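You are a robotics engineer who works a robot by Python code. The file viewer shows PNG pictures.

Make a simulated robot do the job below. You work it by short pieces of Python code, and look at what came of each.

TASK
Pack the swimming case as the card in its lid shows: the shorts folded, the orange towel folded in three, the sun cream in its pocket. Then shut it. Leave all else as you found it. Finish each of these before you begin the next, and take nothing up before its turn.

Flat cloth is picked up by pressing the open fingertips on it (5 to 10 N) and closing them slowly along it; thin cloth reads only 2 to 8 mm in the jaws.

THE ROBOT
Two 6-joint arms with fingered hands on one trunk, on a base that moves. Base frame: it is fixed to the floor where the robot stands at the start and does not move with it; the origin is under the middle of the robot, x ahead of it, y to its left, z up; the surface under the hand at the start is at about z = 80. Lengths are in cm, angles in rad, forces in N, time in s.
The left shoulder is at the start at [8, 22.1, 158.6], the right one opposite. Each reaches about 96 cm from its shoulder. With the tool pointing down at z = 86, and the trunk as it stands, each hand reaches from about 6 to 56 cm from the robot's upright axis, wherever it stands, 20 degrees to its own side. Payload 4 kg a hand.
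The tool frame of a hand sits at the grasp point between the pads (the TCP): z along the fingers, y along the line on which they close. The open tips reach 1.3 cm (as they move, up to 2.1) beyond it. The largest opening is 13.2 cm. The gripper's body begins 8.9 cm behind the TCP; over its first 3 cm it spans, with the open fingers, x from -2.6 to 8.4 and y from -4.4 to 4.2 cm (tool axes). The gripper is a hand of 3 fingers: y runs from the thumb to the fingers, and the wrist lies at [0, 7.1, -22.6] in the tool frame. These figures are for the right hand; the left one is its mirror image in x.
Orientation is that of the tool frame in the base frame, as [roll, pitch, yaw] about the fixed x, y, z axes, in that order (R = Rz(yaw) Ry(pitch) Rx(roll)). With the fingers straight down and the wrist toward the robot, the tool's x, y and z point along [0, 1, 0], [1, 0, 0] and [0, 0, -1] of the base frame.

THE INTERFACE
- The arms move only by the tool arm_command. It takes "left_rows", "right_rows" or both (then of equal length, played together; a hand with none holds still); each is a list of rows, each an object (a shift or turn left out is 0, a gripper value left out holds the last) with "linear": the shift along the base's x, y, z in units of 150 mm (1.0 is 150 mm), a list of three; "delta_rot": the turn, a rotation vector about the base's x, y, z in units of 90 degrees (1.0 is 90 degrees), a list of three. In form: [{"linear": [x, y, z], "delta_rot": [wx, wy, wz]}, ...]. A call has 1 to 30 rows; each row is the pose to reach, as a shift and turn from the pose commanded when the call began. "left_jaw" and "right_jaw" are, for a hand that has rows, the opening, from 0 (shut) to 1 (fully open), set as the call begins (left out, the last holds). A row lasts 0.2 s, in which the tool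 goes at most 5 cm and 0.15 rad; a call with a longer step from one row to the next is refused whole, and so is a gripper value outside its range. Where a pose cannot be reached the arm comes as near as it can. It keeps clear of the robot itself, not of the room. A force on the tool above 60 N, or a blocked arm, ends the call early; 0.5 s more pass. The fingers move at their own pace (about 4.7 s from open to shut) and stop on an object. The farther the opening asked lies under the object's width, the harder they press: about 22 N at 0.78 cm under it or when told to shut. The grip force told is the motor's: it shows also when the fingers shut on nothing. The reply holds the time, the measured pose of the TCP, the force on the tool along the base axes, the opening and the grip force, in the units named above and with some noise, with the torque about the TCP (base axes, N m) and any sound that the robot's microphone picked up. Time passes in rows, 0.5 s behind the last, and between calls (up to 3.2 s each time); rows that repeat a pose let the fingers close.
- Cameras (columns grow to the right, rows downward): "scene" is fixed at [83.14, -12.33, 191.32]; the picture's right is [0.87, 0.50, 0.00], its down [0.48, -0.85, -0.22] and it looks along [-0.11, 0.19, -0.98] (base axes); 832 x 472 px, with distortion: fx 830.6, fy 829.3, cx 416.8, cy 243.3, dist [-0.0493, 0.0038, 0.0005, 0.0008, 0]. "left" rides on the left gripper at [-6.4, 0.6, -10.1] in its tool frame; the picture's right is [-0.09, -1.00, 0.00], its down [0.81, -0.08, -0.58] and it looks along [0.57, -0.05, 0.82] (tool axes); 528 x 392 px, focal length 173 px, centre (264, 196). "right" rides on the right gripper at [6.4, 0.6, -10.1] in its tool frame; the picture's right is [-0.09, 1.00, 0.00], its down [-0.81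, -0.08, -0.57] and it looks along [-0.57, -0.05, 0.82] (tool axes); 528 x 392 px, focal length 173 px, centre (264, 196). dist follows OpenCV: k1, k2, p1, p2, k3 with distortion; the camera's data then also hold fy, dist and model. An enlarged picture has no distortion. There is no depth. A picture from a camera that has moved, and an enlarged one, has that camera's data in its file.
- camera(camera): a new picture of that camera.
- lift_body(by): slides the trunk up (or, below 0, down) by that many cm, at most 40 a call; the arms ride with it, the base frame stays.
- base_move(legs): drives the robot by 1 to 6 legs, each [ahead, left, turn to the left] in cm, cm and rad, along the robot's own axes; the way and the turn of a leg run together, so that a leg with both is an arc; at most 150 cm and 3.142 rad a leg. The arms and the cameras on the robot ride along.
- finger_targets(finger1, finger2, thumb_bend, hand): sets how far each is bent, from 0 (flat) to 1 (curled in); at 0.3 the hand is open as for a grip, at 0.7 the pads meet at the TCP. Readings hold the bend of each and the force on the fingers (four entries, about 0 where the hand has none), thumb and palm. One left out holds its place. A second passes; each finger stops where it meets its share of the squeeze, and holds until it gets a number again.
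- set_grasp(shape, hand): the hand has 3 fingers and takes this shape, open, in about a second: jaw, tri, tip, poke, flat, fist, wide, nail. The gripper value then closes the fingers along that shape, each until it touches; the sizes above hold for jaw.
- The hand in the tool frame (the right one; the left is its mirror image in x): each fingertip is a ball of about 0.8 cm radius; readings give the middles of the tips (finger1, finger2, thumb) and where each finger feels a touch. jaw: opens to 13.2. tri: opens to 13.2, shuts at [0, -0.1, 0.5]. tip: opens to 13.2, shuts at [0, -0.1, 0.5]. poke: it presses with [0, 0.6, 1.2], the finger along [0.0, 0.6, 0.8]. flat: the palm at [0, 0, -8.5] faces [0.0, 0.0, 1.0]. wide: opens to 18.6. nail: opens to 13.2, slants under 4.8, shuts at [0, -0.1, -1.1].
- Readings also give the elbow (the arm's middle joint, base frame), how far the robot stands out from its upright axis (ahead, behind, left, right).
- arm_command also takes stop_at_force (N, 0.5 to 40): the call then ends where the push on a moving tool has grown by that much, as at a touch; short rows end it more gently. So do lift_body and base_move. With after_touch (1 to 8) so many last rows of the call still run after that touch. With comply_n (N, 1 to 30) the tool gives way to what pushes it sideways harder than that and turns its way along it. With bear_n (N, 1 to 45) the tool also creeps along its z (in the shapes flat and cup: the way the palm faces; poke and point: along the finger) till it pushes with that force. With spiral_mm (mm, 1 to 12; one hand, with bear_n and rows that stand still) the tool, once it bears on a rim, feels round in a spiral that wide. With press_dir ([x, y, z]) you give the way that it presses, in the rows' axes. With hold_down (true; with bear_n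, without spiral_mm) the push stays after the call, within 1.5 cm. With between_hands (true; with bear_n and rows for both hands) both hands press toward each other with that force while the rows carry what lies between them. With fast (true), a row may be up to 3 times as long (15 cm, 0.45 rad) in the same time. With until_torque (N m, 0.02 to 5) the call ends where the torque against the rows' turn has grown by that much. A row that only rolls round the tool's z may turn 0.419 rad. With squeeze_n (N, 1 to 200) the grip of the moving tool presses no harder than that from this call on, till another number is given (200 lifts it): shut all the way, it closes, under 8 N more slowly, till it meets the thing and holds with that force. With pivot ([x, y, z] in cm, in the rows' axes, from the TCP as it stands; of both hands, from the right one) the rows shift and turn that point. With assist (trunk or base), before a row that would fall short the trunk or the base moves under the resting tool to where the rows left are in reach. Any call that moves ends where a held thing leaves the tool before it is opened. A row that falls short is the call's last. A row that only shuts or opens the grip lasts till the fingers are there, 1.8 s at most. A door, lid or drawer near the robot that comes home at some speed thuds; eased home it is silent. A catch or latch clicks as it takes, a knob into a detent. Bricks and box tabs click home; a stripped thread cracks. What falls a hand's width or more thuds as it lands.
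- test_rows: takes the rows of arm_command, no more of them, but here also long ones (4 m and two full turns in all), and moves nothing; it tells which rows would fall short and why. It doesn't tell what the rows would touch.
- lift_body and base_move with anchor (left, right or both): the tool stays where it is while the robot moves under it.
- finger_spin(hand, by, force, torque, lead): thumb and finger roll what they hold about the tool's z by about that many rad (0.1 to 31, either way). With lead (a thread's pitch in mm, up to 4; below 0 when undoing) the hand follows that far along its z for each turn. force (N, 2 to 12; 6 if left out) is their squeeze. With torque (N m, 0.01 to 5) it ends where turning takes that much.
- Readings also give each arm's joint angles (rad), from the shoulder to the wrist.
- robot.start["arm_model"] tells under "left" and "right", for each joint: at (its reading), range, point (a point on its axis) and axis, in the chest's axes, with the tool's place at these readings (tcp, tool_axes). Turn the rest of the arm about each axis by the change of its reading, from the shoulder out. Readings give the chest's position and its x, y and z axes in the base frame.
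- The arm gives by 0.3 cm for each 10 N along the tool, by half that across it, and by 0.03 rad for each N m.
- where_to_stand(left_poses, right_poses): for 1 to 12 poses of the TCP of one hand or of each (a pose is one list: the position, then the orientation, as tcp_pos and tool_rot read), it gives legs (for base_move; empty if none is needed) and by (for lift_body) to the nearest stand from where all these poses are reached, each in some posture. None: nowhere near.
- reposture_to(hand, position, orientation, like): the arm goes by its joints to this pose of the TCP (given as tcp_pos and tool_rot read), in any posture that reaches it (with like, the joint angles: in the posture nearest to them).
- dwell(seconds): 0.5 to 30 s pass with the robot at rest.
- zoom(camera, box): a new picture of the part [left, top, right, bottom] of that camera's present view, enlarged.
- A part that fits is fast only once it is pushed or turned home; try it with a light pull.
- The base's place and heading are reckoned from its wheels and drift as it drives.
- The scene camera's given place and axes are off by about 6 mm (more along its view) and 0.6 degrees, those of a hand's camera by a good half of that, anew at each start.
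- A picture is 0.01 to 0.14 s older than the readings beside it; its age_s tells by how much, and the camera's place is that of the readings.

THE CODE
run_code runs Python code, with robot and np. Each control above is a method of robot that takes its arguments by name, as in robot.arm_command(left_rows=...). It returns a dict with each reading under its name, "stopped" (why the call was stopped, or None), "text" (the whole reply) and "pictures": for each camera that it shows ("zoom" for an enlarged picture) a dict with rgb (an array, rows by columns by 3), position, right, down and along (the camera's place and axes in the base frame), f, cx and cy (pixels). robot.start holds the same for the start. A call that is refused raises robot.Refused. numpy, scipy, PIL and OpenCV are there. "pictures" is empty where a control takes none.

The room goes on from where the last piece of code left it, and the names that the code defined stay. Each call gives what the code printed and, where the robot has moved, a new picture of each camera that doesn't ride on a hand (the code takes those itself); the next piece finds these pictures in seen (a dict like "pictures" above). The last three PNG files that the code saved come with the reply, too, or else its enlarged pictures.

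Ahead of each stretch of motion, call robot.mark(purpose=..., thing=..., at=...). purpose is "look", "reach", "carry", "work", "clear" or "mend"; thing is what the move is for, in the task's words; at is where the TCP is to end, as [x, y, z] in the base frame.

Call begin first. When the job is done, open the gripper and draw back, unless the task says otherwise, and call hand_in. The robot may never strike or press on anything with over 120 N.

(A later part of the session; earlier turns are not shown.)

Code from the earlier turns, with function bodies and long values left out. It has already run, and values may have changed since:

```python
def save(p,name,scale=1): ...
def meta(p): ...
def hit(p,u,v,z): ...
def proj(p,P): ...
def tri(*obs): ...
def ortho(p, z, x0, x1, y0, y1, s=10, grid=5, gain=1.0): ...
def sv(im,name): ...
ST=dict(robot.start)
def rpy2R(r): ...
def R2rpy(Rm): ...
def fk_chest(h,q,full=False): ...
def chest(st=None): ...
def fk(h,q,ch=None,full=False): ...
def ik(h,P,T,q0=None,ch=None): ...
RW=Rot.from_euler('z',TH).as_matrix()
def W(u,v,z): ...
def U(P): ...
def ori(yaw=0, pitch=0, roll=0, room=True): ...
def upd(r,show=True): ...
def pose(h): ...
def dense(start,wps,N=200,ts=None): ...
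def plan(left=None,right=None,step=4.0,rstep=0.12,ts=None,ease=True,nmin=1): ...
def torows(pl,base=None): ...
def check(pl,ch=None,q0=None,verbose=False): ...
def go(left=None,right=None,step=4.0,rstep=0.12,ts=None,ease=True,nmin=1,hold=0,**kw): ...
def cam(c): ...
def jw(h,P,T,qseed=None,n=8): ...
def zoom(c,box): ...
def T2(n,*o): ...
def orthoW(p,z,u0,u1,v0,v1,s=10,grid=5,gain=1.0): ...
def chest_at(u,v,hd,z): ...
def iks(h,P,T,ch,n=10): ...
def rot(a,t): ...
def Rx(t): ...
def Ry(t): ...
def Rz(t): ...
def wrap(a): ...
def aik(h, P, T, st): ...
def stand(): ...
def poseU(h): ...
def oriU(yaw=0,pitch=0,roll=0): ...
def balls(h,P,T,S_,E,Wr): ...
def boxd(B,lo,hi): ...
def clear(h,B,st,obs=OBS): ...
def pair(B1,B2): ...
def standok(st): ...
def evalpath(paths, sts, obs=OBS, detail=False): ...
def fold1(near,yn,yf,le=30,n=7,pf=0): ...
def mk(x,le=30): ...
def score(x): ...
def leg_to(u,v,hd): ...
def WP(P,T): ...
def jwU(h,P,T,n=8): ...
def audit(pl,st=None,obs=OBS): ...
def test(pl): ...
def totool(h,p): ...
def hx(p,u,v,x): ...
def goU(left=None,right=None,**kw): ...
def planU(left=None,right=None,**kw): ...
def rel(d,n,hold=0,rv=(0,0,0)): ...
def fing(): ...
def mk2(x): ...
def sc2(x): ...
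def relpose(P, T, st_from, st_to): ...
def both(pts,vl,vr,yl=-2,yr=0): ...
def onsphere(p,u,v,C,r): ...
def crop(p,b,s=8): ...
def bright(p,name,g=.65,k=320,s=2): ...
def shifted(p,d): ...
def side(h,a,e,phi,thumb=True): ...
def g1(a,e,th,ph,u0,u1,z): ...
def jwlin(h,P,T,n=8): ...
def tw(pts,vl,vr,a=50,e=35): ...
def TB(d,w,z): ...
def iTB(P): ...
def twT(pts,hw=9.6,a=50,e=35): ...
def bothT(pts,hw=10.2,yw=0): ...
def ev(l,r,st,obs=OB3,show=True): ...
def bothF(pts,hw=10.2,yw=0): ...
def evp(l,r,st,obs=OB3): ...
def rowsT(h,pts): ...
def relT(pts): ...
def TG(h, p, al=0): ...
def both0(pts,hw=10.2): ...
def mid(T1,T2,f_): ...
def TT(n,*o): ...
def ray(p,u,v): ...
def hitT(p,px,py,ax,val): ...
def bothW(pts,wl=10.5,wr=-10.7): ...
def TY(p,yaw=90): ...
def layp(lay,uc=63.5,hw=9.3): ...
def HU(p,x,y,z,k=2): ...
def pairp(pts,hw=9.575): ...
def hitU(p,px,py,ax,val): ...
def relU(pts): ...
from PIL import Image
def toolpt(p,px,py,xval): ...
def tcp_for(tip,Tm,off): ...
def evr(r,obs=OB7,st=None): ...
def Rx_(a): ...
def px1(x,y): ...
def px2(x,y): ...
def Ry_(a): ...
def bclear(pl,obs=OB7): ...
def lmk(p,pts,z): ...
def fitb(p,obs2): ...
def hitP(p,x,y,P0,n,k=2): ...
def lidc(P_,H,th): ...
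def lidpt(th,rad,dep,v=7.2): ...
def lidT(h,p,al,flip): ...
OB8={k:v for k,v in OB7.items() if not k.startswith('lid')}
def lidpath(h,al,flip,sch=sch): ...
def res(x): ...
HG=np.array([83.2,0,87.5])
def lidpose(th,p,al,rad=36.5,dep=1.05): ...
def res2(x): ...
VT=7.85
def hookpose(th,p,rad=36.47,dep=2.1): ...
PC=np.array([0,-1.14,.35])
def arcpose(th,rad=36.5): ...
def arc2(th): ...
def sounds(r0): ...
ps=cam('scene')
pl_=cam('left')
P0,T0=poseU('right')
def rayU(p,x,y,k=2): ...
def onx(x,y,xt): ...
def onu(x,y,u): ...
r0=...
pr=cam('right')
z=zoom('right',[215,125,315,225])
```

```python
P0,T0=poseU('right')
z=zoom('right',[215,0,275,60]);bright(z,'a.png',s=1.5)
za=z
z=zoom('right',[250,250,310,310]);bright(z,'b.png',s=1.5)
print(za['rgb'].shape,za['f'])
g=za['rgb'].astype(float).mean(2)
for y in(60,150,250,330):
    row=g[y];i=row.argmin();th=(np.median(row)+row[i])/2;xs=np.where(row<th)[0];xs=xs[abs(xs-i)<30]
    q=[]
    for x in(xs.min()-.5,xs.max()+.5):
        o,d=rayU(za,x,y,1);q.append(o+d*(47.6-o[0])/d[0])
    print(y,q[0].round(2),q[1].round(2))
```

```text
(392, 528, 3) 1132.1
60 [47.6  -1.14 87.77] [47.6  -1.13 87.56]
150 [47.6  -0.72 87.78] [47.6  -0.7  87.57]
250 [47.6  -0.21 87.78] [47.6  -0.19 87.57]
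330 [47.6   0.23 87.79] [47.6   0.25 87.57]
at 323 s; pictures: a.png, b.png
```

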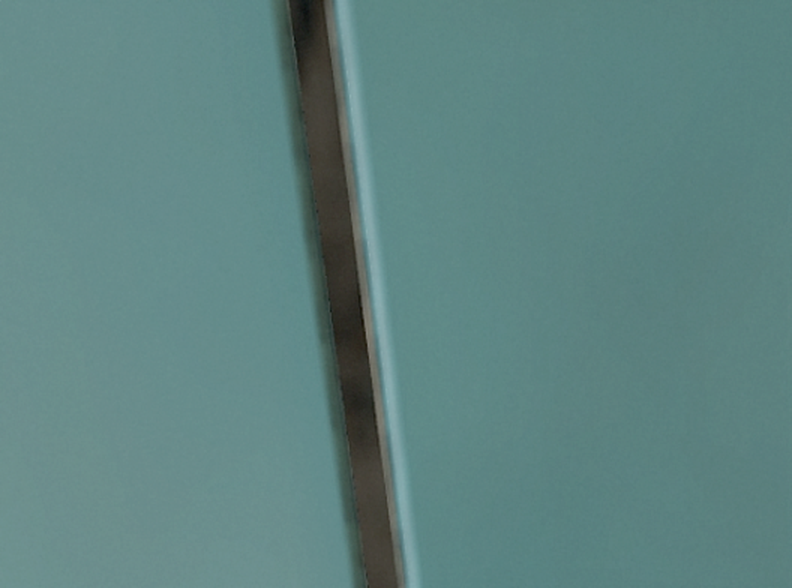

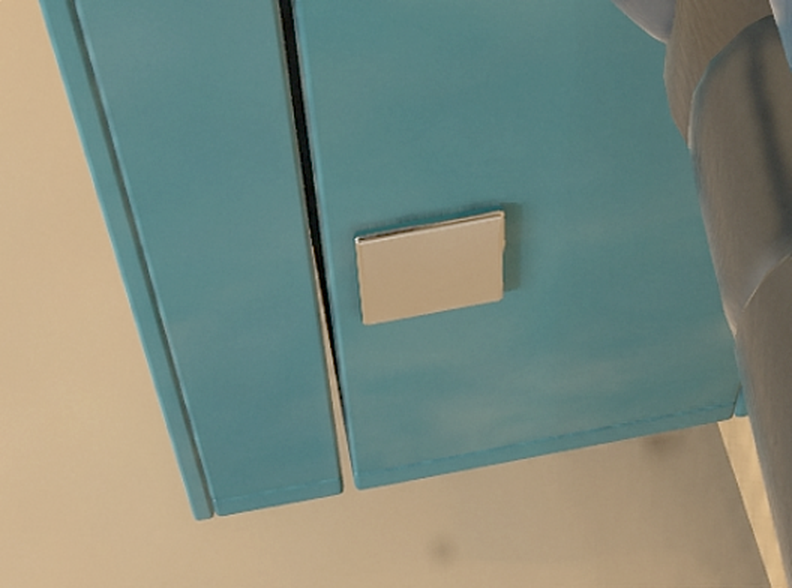

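```python
robot.mark(purpose='work',thing='lid of the swimming case (light pull to check the catch)',at=W(45.96,7.53,87.85).round(1).tolist())
r0=robot.arm_command(right_rows=relU([(0,0,.3),(0,0,.6),(0,0,.72),(0,0,.72),(0,0,.72)]))
upd(r0);print(sounds(r0))
for k in ['right_wrist_torque','right_bend','right_finger forces','right_fingertips','right_touch']: print(k,ST[k])
P0,T0=poseU('right');print([(P0+T0@np.array(x)).round(2) for x in ST['right_fingertips']])
def seam():
    za=zoom('right',[215,0,275,60]);bright(za,'a.png',s=1.5)
    g=za['rgb'].astype(float).mean(2)
    for y in(60,150,250,330):
        row=g[y];i=row.argmin();th=(np.median(row)+row[i])/2;xs=np.where(row<th)[0];xs=xs[abs(xs-i)<70]
        q=[]
        for x in(xs.min()-.5,xs.max()+.5):
            o,d=rayU(za,x,y,1);q.append(o+d*(47.6-o[0])/d[0])
        print(y,q[0].round(2),q[1].round(2))
seam();pr=cam('right');bright(pr,'b.png')
```

```text
t=323.9 stopped=None
 left uvz=[ 9.5  26.09 94.55] F=[0.1, -0.4, 0.2] w=4.26 gf=0.1 q=[-0.31 -0.66  0.    2.34  0.02 -1.71  0.57]
 right uvz=[45.92  7.51 87.76] F=[-4.0, 2.4, 2.8] w=0.44 gf=18.0 q=[-0.76  0.02  0.    0.74 -2.11 -1.83 -0.76]
 left_mean force: [0.24, -0.47, 0.18]
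 right_mean force: [-4.07, 2.41, 2.62]
 right_touch: [[1.04, -0.7, 0.37], [-1.1, -0.62, 0.49], [0.01, -1.31, 0.47]]
 right joints allow a turn about the tool's z of: [0.524, -1.92]
[]
right_wrist_torque [-0.09, 0.49, 0.17]
right_bend [0.74, 0.74, 0.63]
right_finger forces [8.8, 11.2, 0.1, 0.0, 12.1, 0.0]
right_fingertips [[1.22, -0.21, 0.4], [-1.27, -0.31, 0.44], [-0.05, -1.94, 0.39]]
right_touch [[1.04, -0.7, 0.37], [-1.1, -0.62, 0.49], [0.01, -1.31, 0.47]]
[array([46.47,  6.34, 87.9 ]), array([46.26,  8.82, 88.02]), array([46.58,  7.61, 89.62])]
60 [47.6  -1.15 87.78] [47.6  -1.14 87.61]
150 [47.6  -0.73 87.79] [47.6  -0.72 87.62]
250 [47.6  -0.22 87.8 ] [47.6  -0.2  87.63]
330 [47.6   0.22 87.81] [47.6   0.24 87.59]
at 324 s; pictures: scene, a.png, b.png
```

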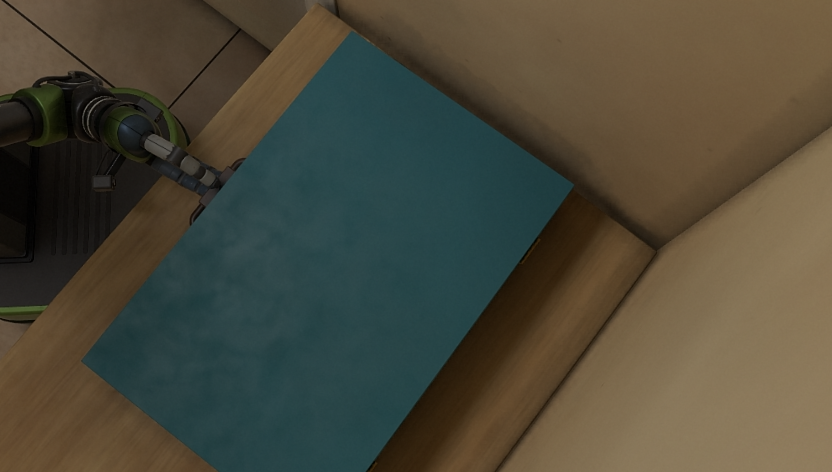

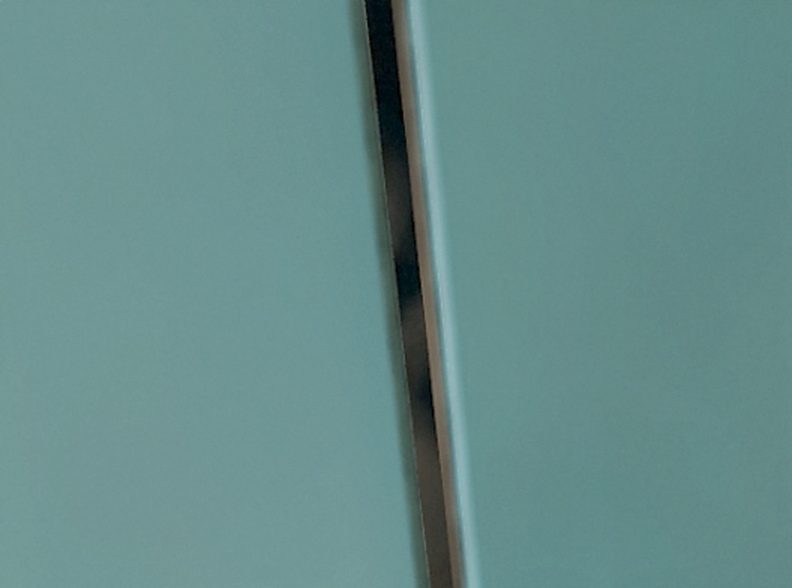

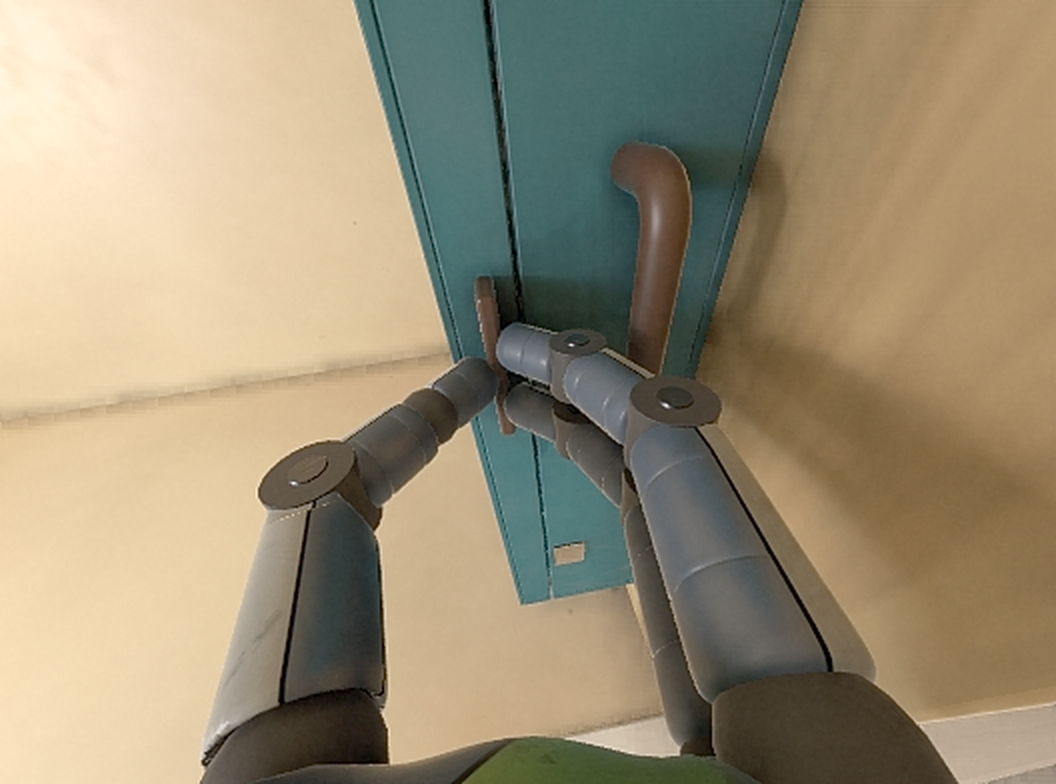

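```python
pts=[(-.12,0,0),(-.35,0,.1),(-.9,0,.3),(-2,0,.6),(-3.8,0,1.4),(-6,-.2,3),(-8,-.4,5.4),(-9.6,-.6,8),(-10.6,-.7,10),(-11,-.8,11)]
rows=relU(pts)
print(robot.test_rows(right_rows=rows)['text'])
P0,T0=poseU('right')
pl=planU(right=[(P0+np.array(p),T0) for p in (pts[3],pts[5],pts[7],pts[-1])])
audit(pl,obs=OB8);print(ST['stands out'],U(ST['right_elbow']))
```

```text
every row is in reach
right fingertips at the last pose, as now bent (base frame): [[36.0, 1.3, 98.9], [36.1, 3.7, 99.1], [36.2, 2.5, 100.7]]
rows 6 joint margin 0.05 {'rcaseF': 2.7, 'rtable': 5.2, 'rbody': 5.7}
[48.0, 29.0, 35.0, 32.0] [ 20.26342908 -15.64268014 111.5       ]
at 324 s; pictures: scene
```

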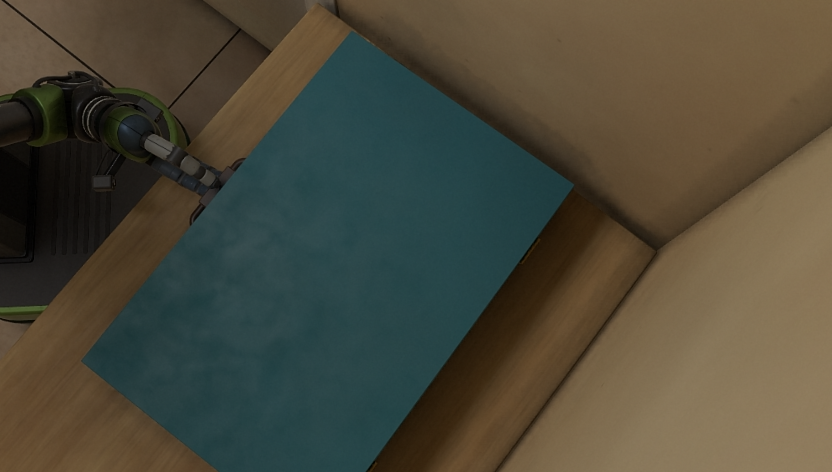

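```python
robot.mark(purpose='clear',thing='lid of the swimming case',at=W(*(P0+np.array(pts[-1]))).round(1).tolist())
r0=robot.arm_command(right_rows=rows,right_jaw=0.55)
upd(r0);print(sounds(r0))
pr=cam('right');bright(pr,'b.png');save(cam('scene'),'a.png',2)
```

```text
t=327.2 stopped=None
 left uvz=[ 9.48 26.02 94.55] F=[0.0, -0.6, 0.3] w=4.26 gf=0.0 q=[-0.31 -0.66  0.    2.34  0.02 -1.7   0.57]
 right uvz=[35.04  6.68 98.84] F=[-3.1, 0.3, 2.3] w=7.29 gf=0.0 q=[-1.19 -0.22  0.    1.4  -2.04 -1.95 -1.32]
 right joints allow a turn about the tool's z of: [0.0, -1.571]
[]
at 327 s; pictures: scene, b.png, a.png
```

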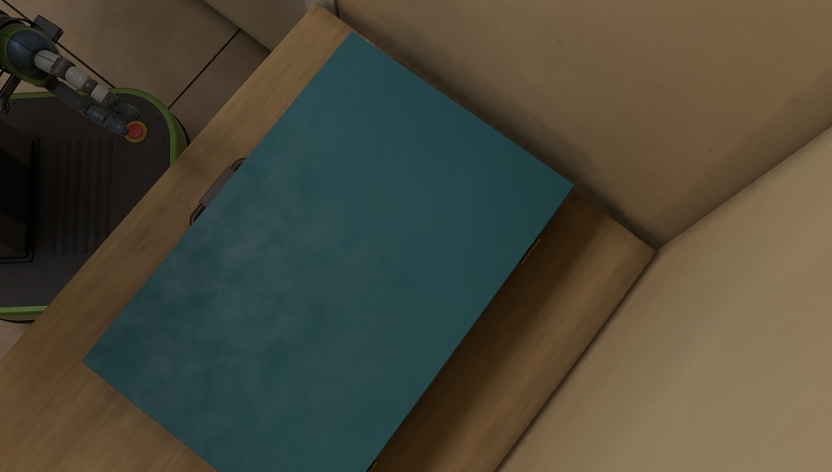

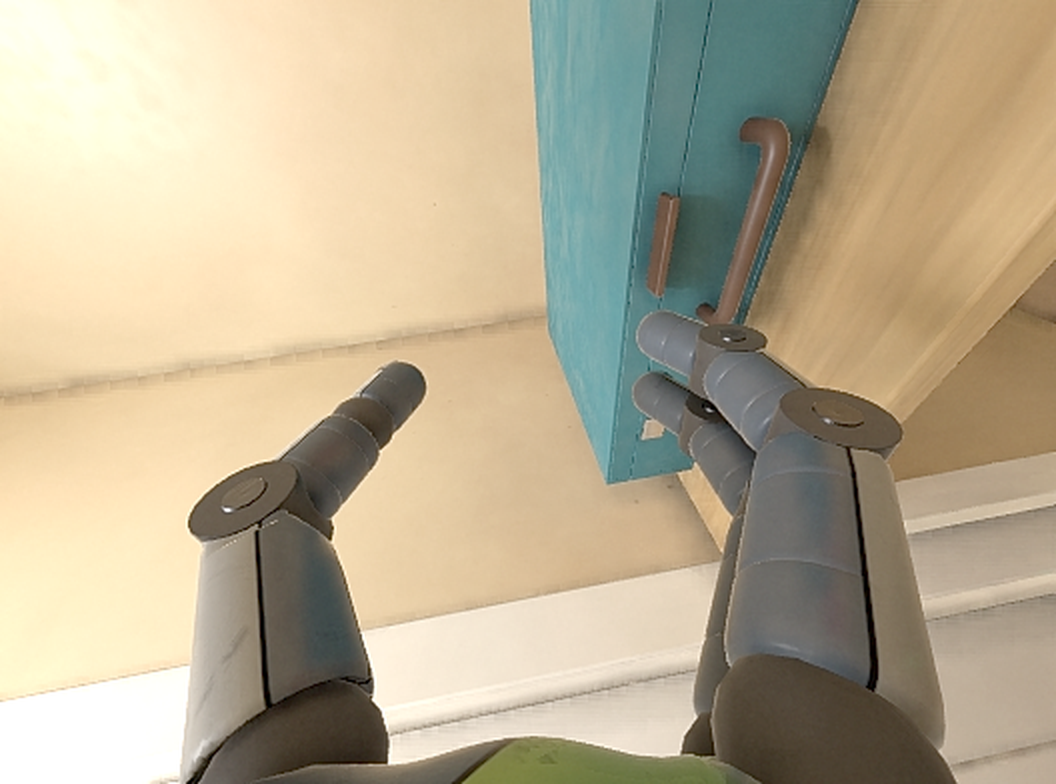

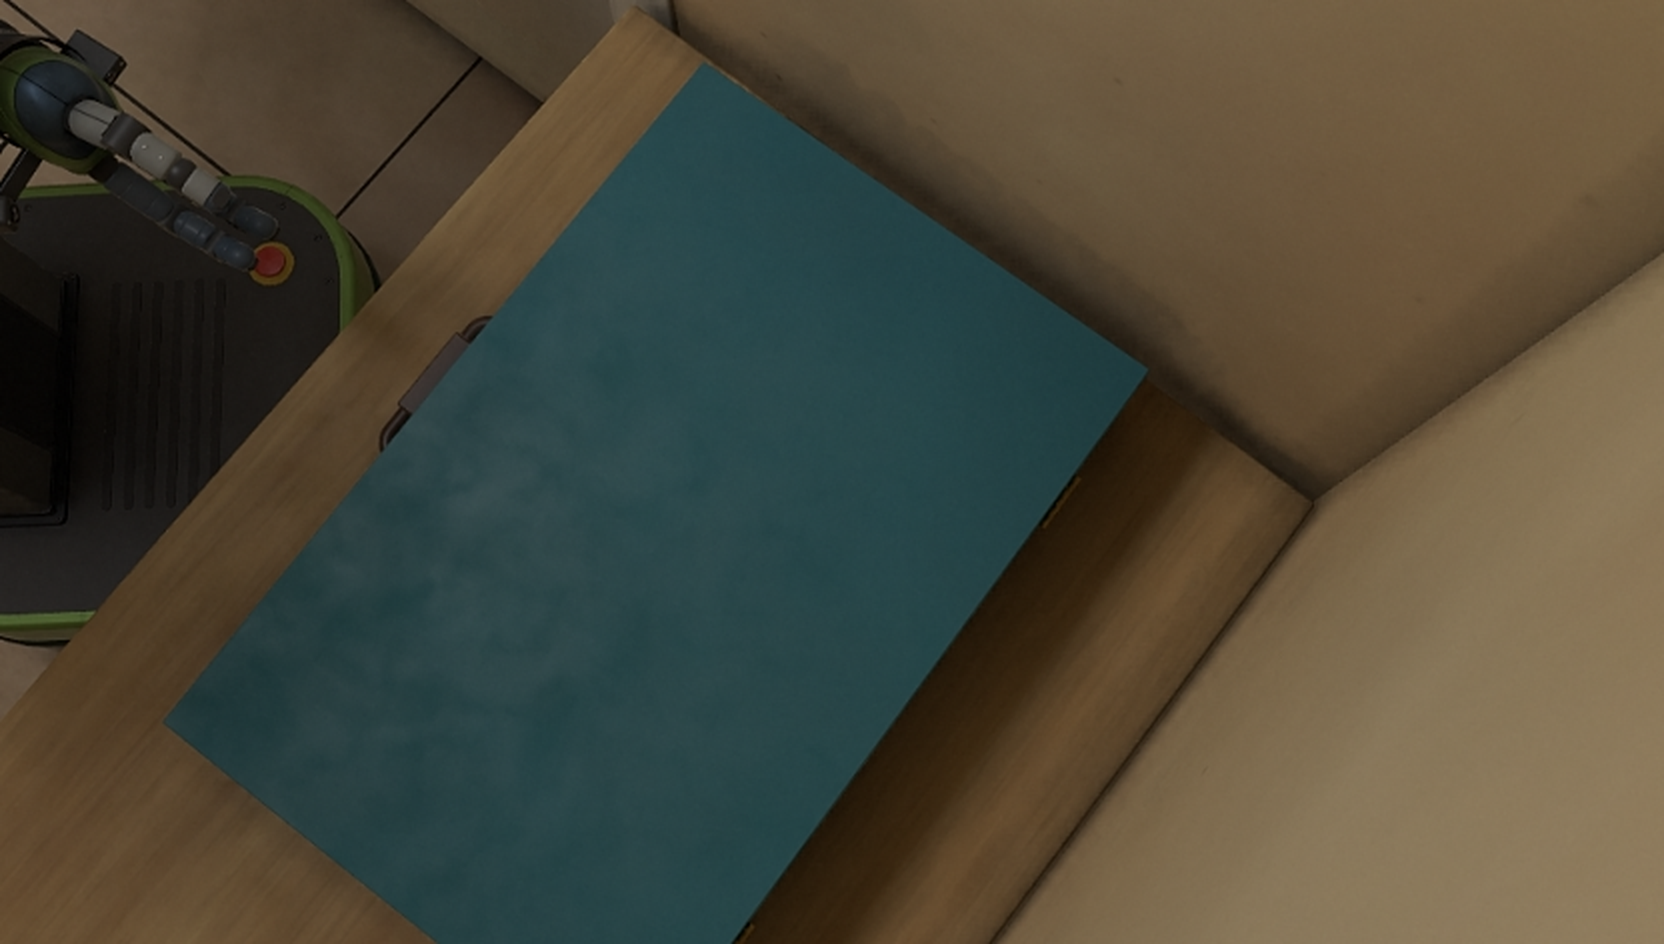

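```python
z=zoom('right',[290,0,420,160]);bright(z,'a.png',s=1.5)
a=np.asarray(robot.start['pictures']['scene']['rgb']);b=np.asarray(cam('scene')['rgb'])
Image.fromarray(np.clip((np.vstack([a,b])/255.)**.7*300,0,255).astype('uint8')).resize((1248,1416),Image.LANCZOS).save('b.png')
```

```text
at 327 s; pictures: a.png, b.png
```

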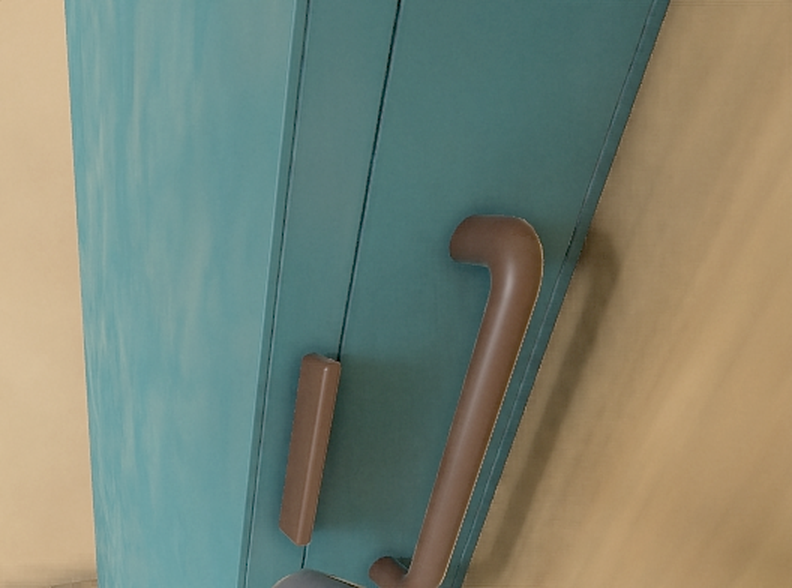

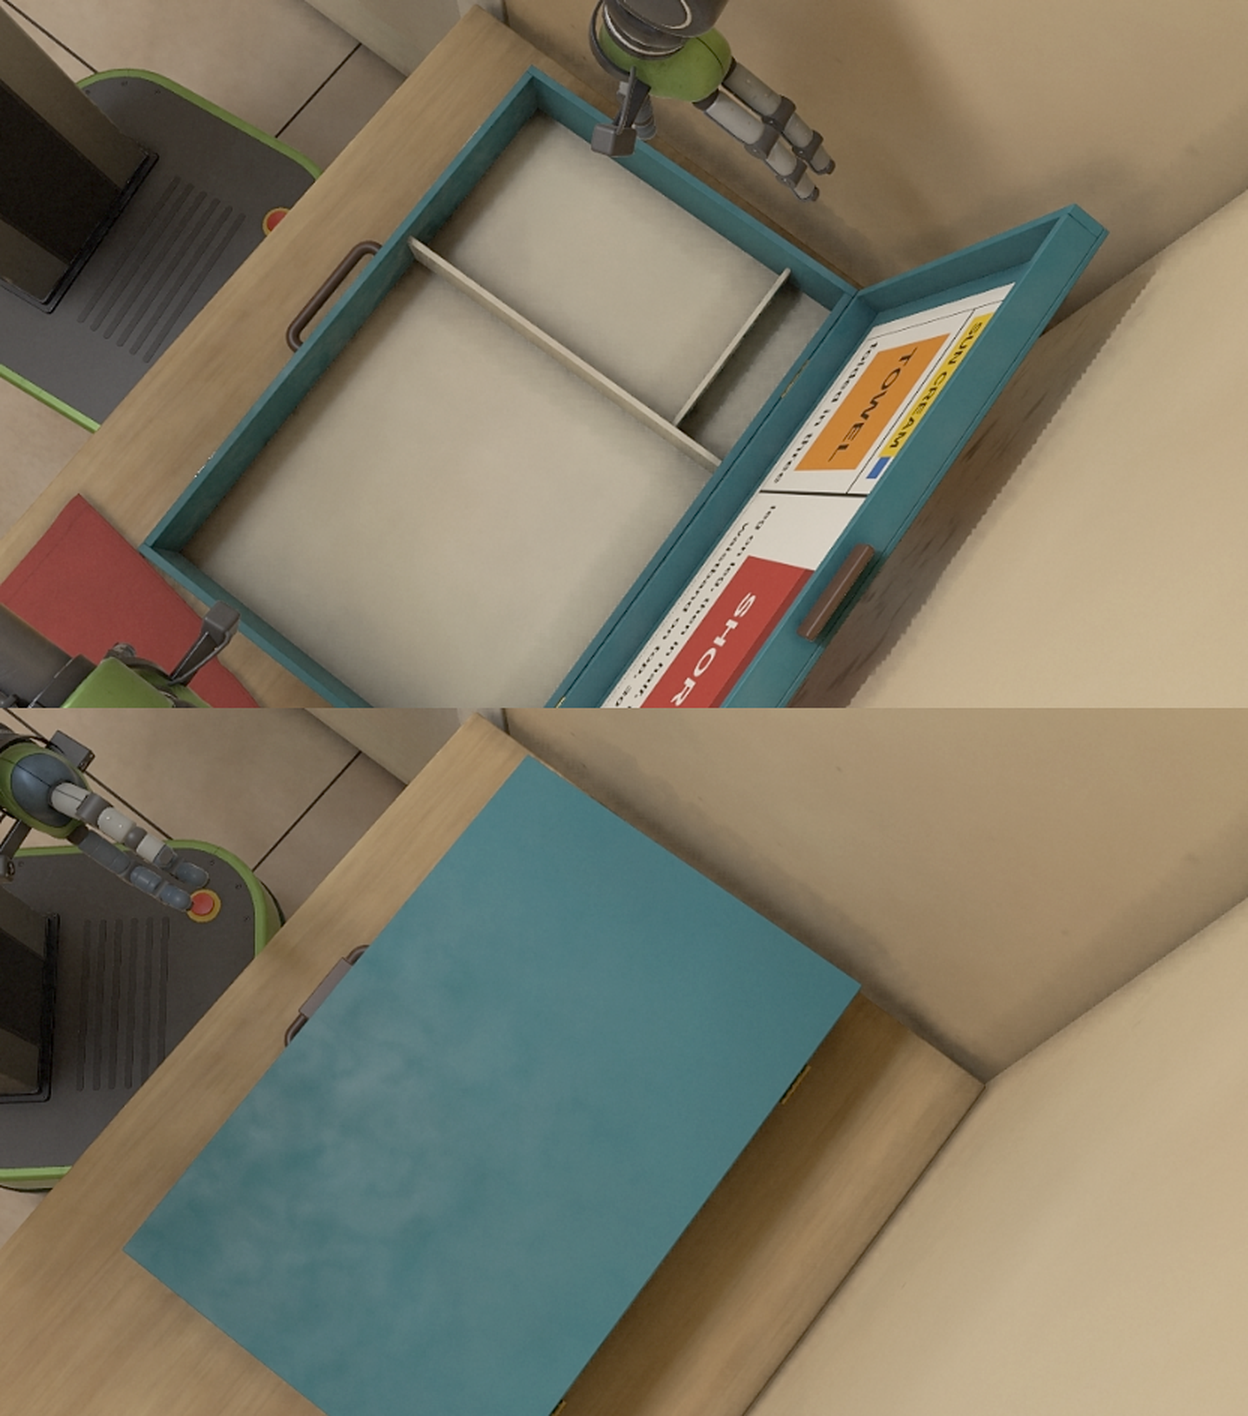

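Request:
hand_in()

```text
Handed in.
```

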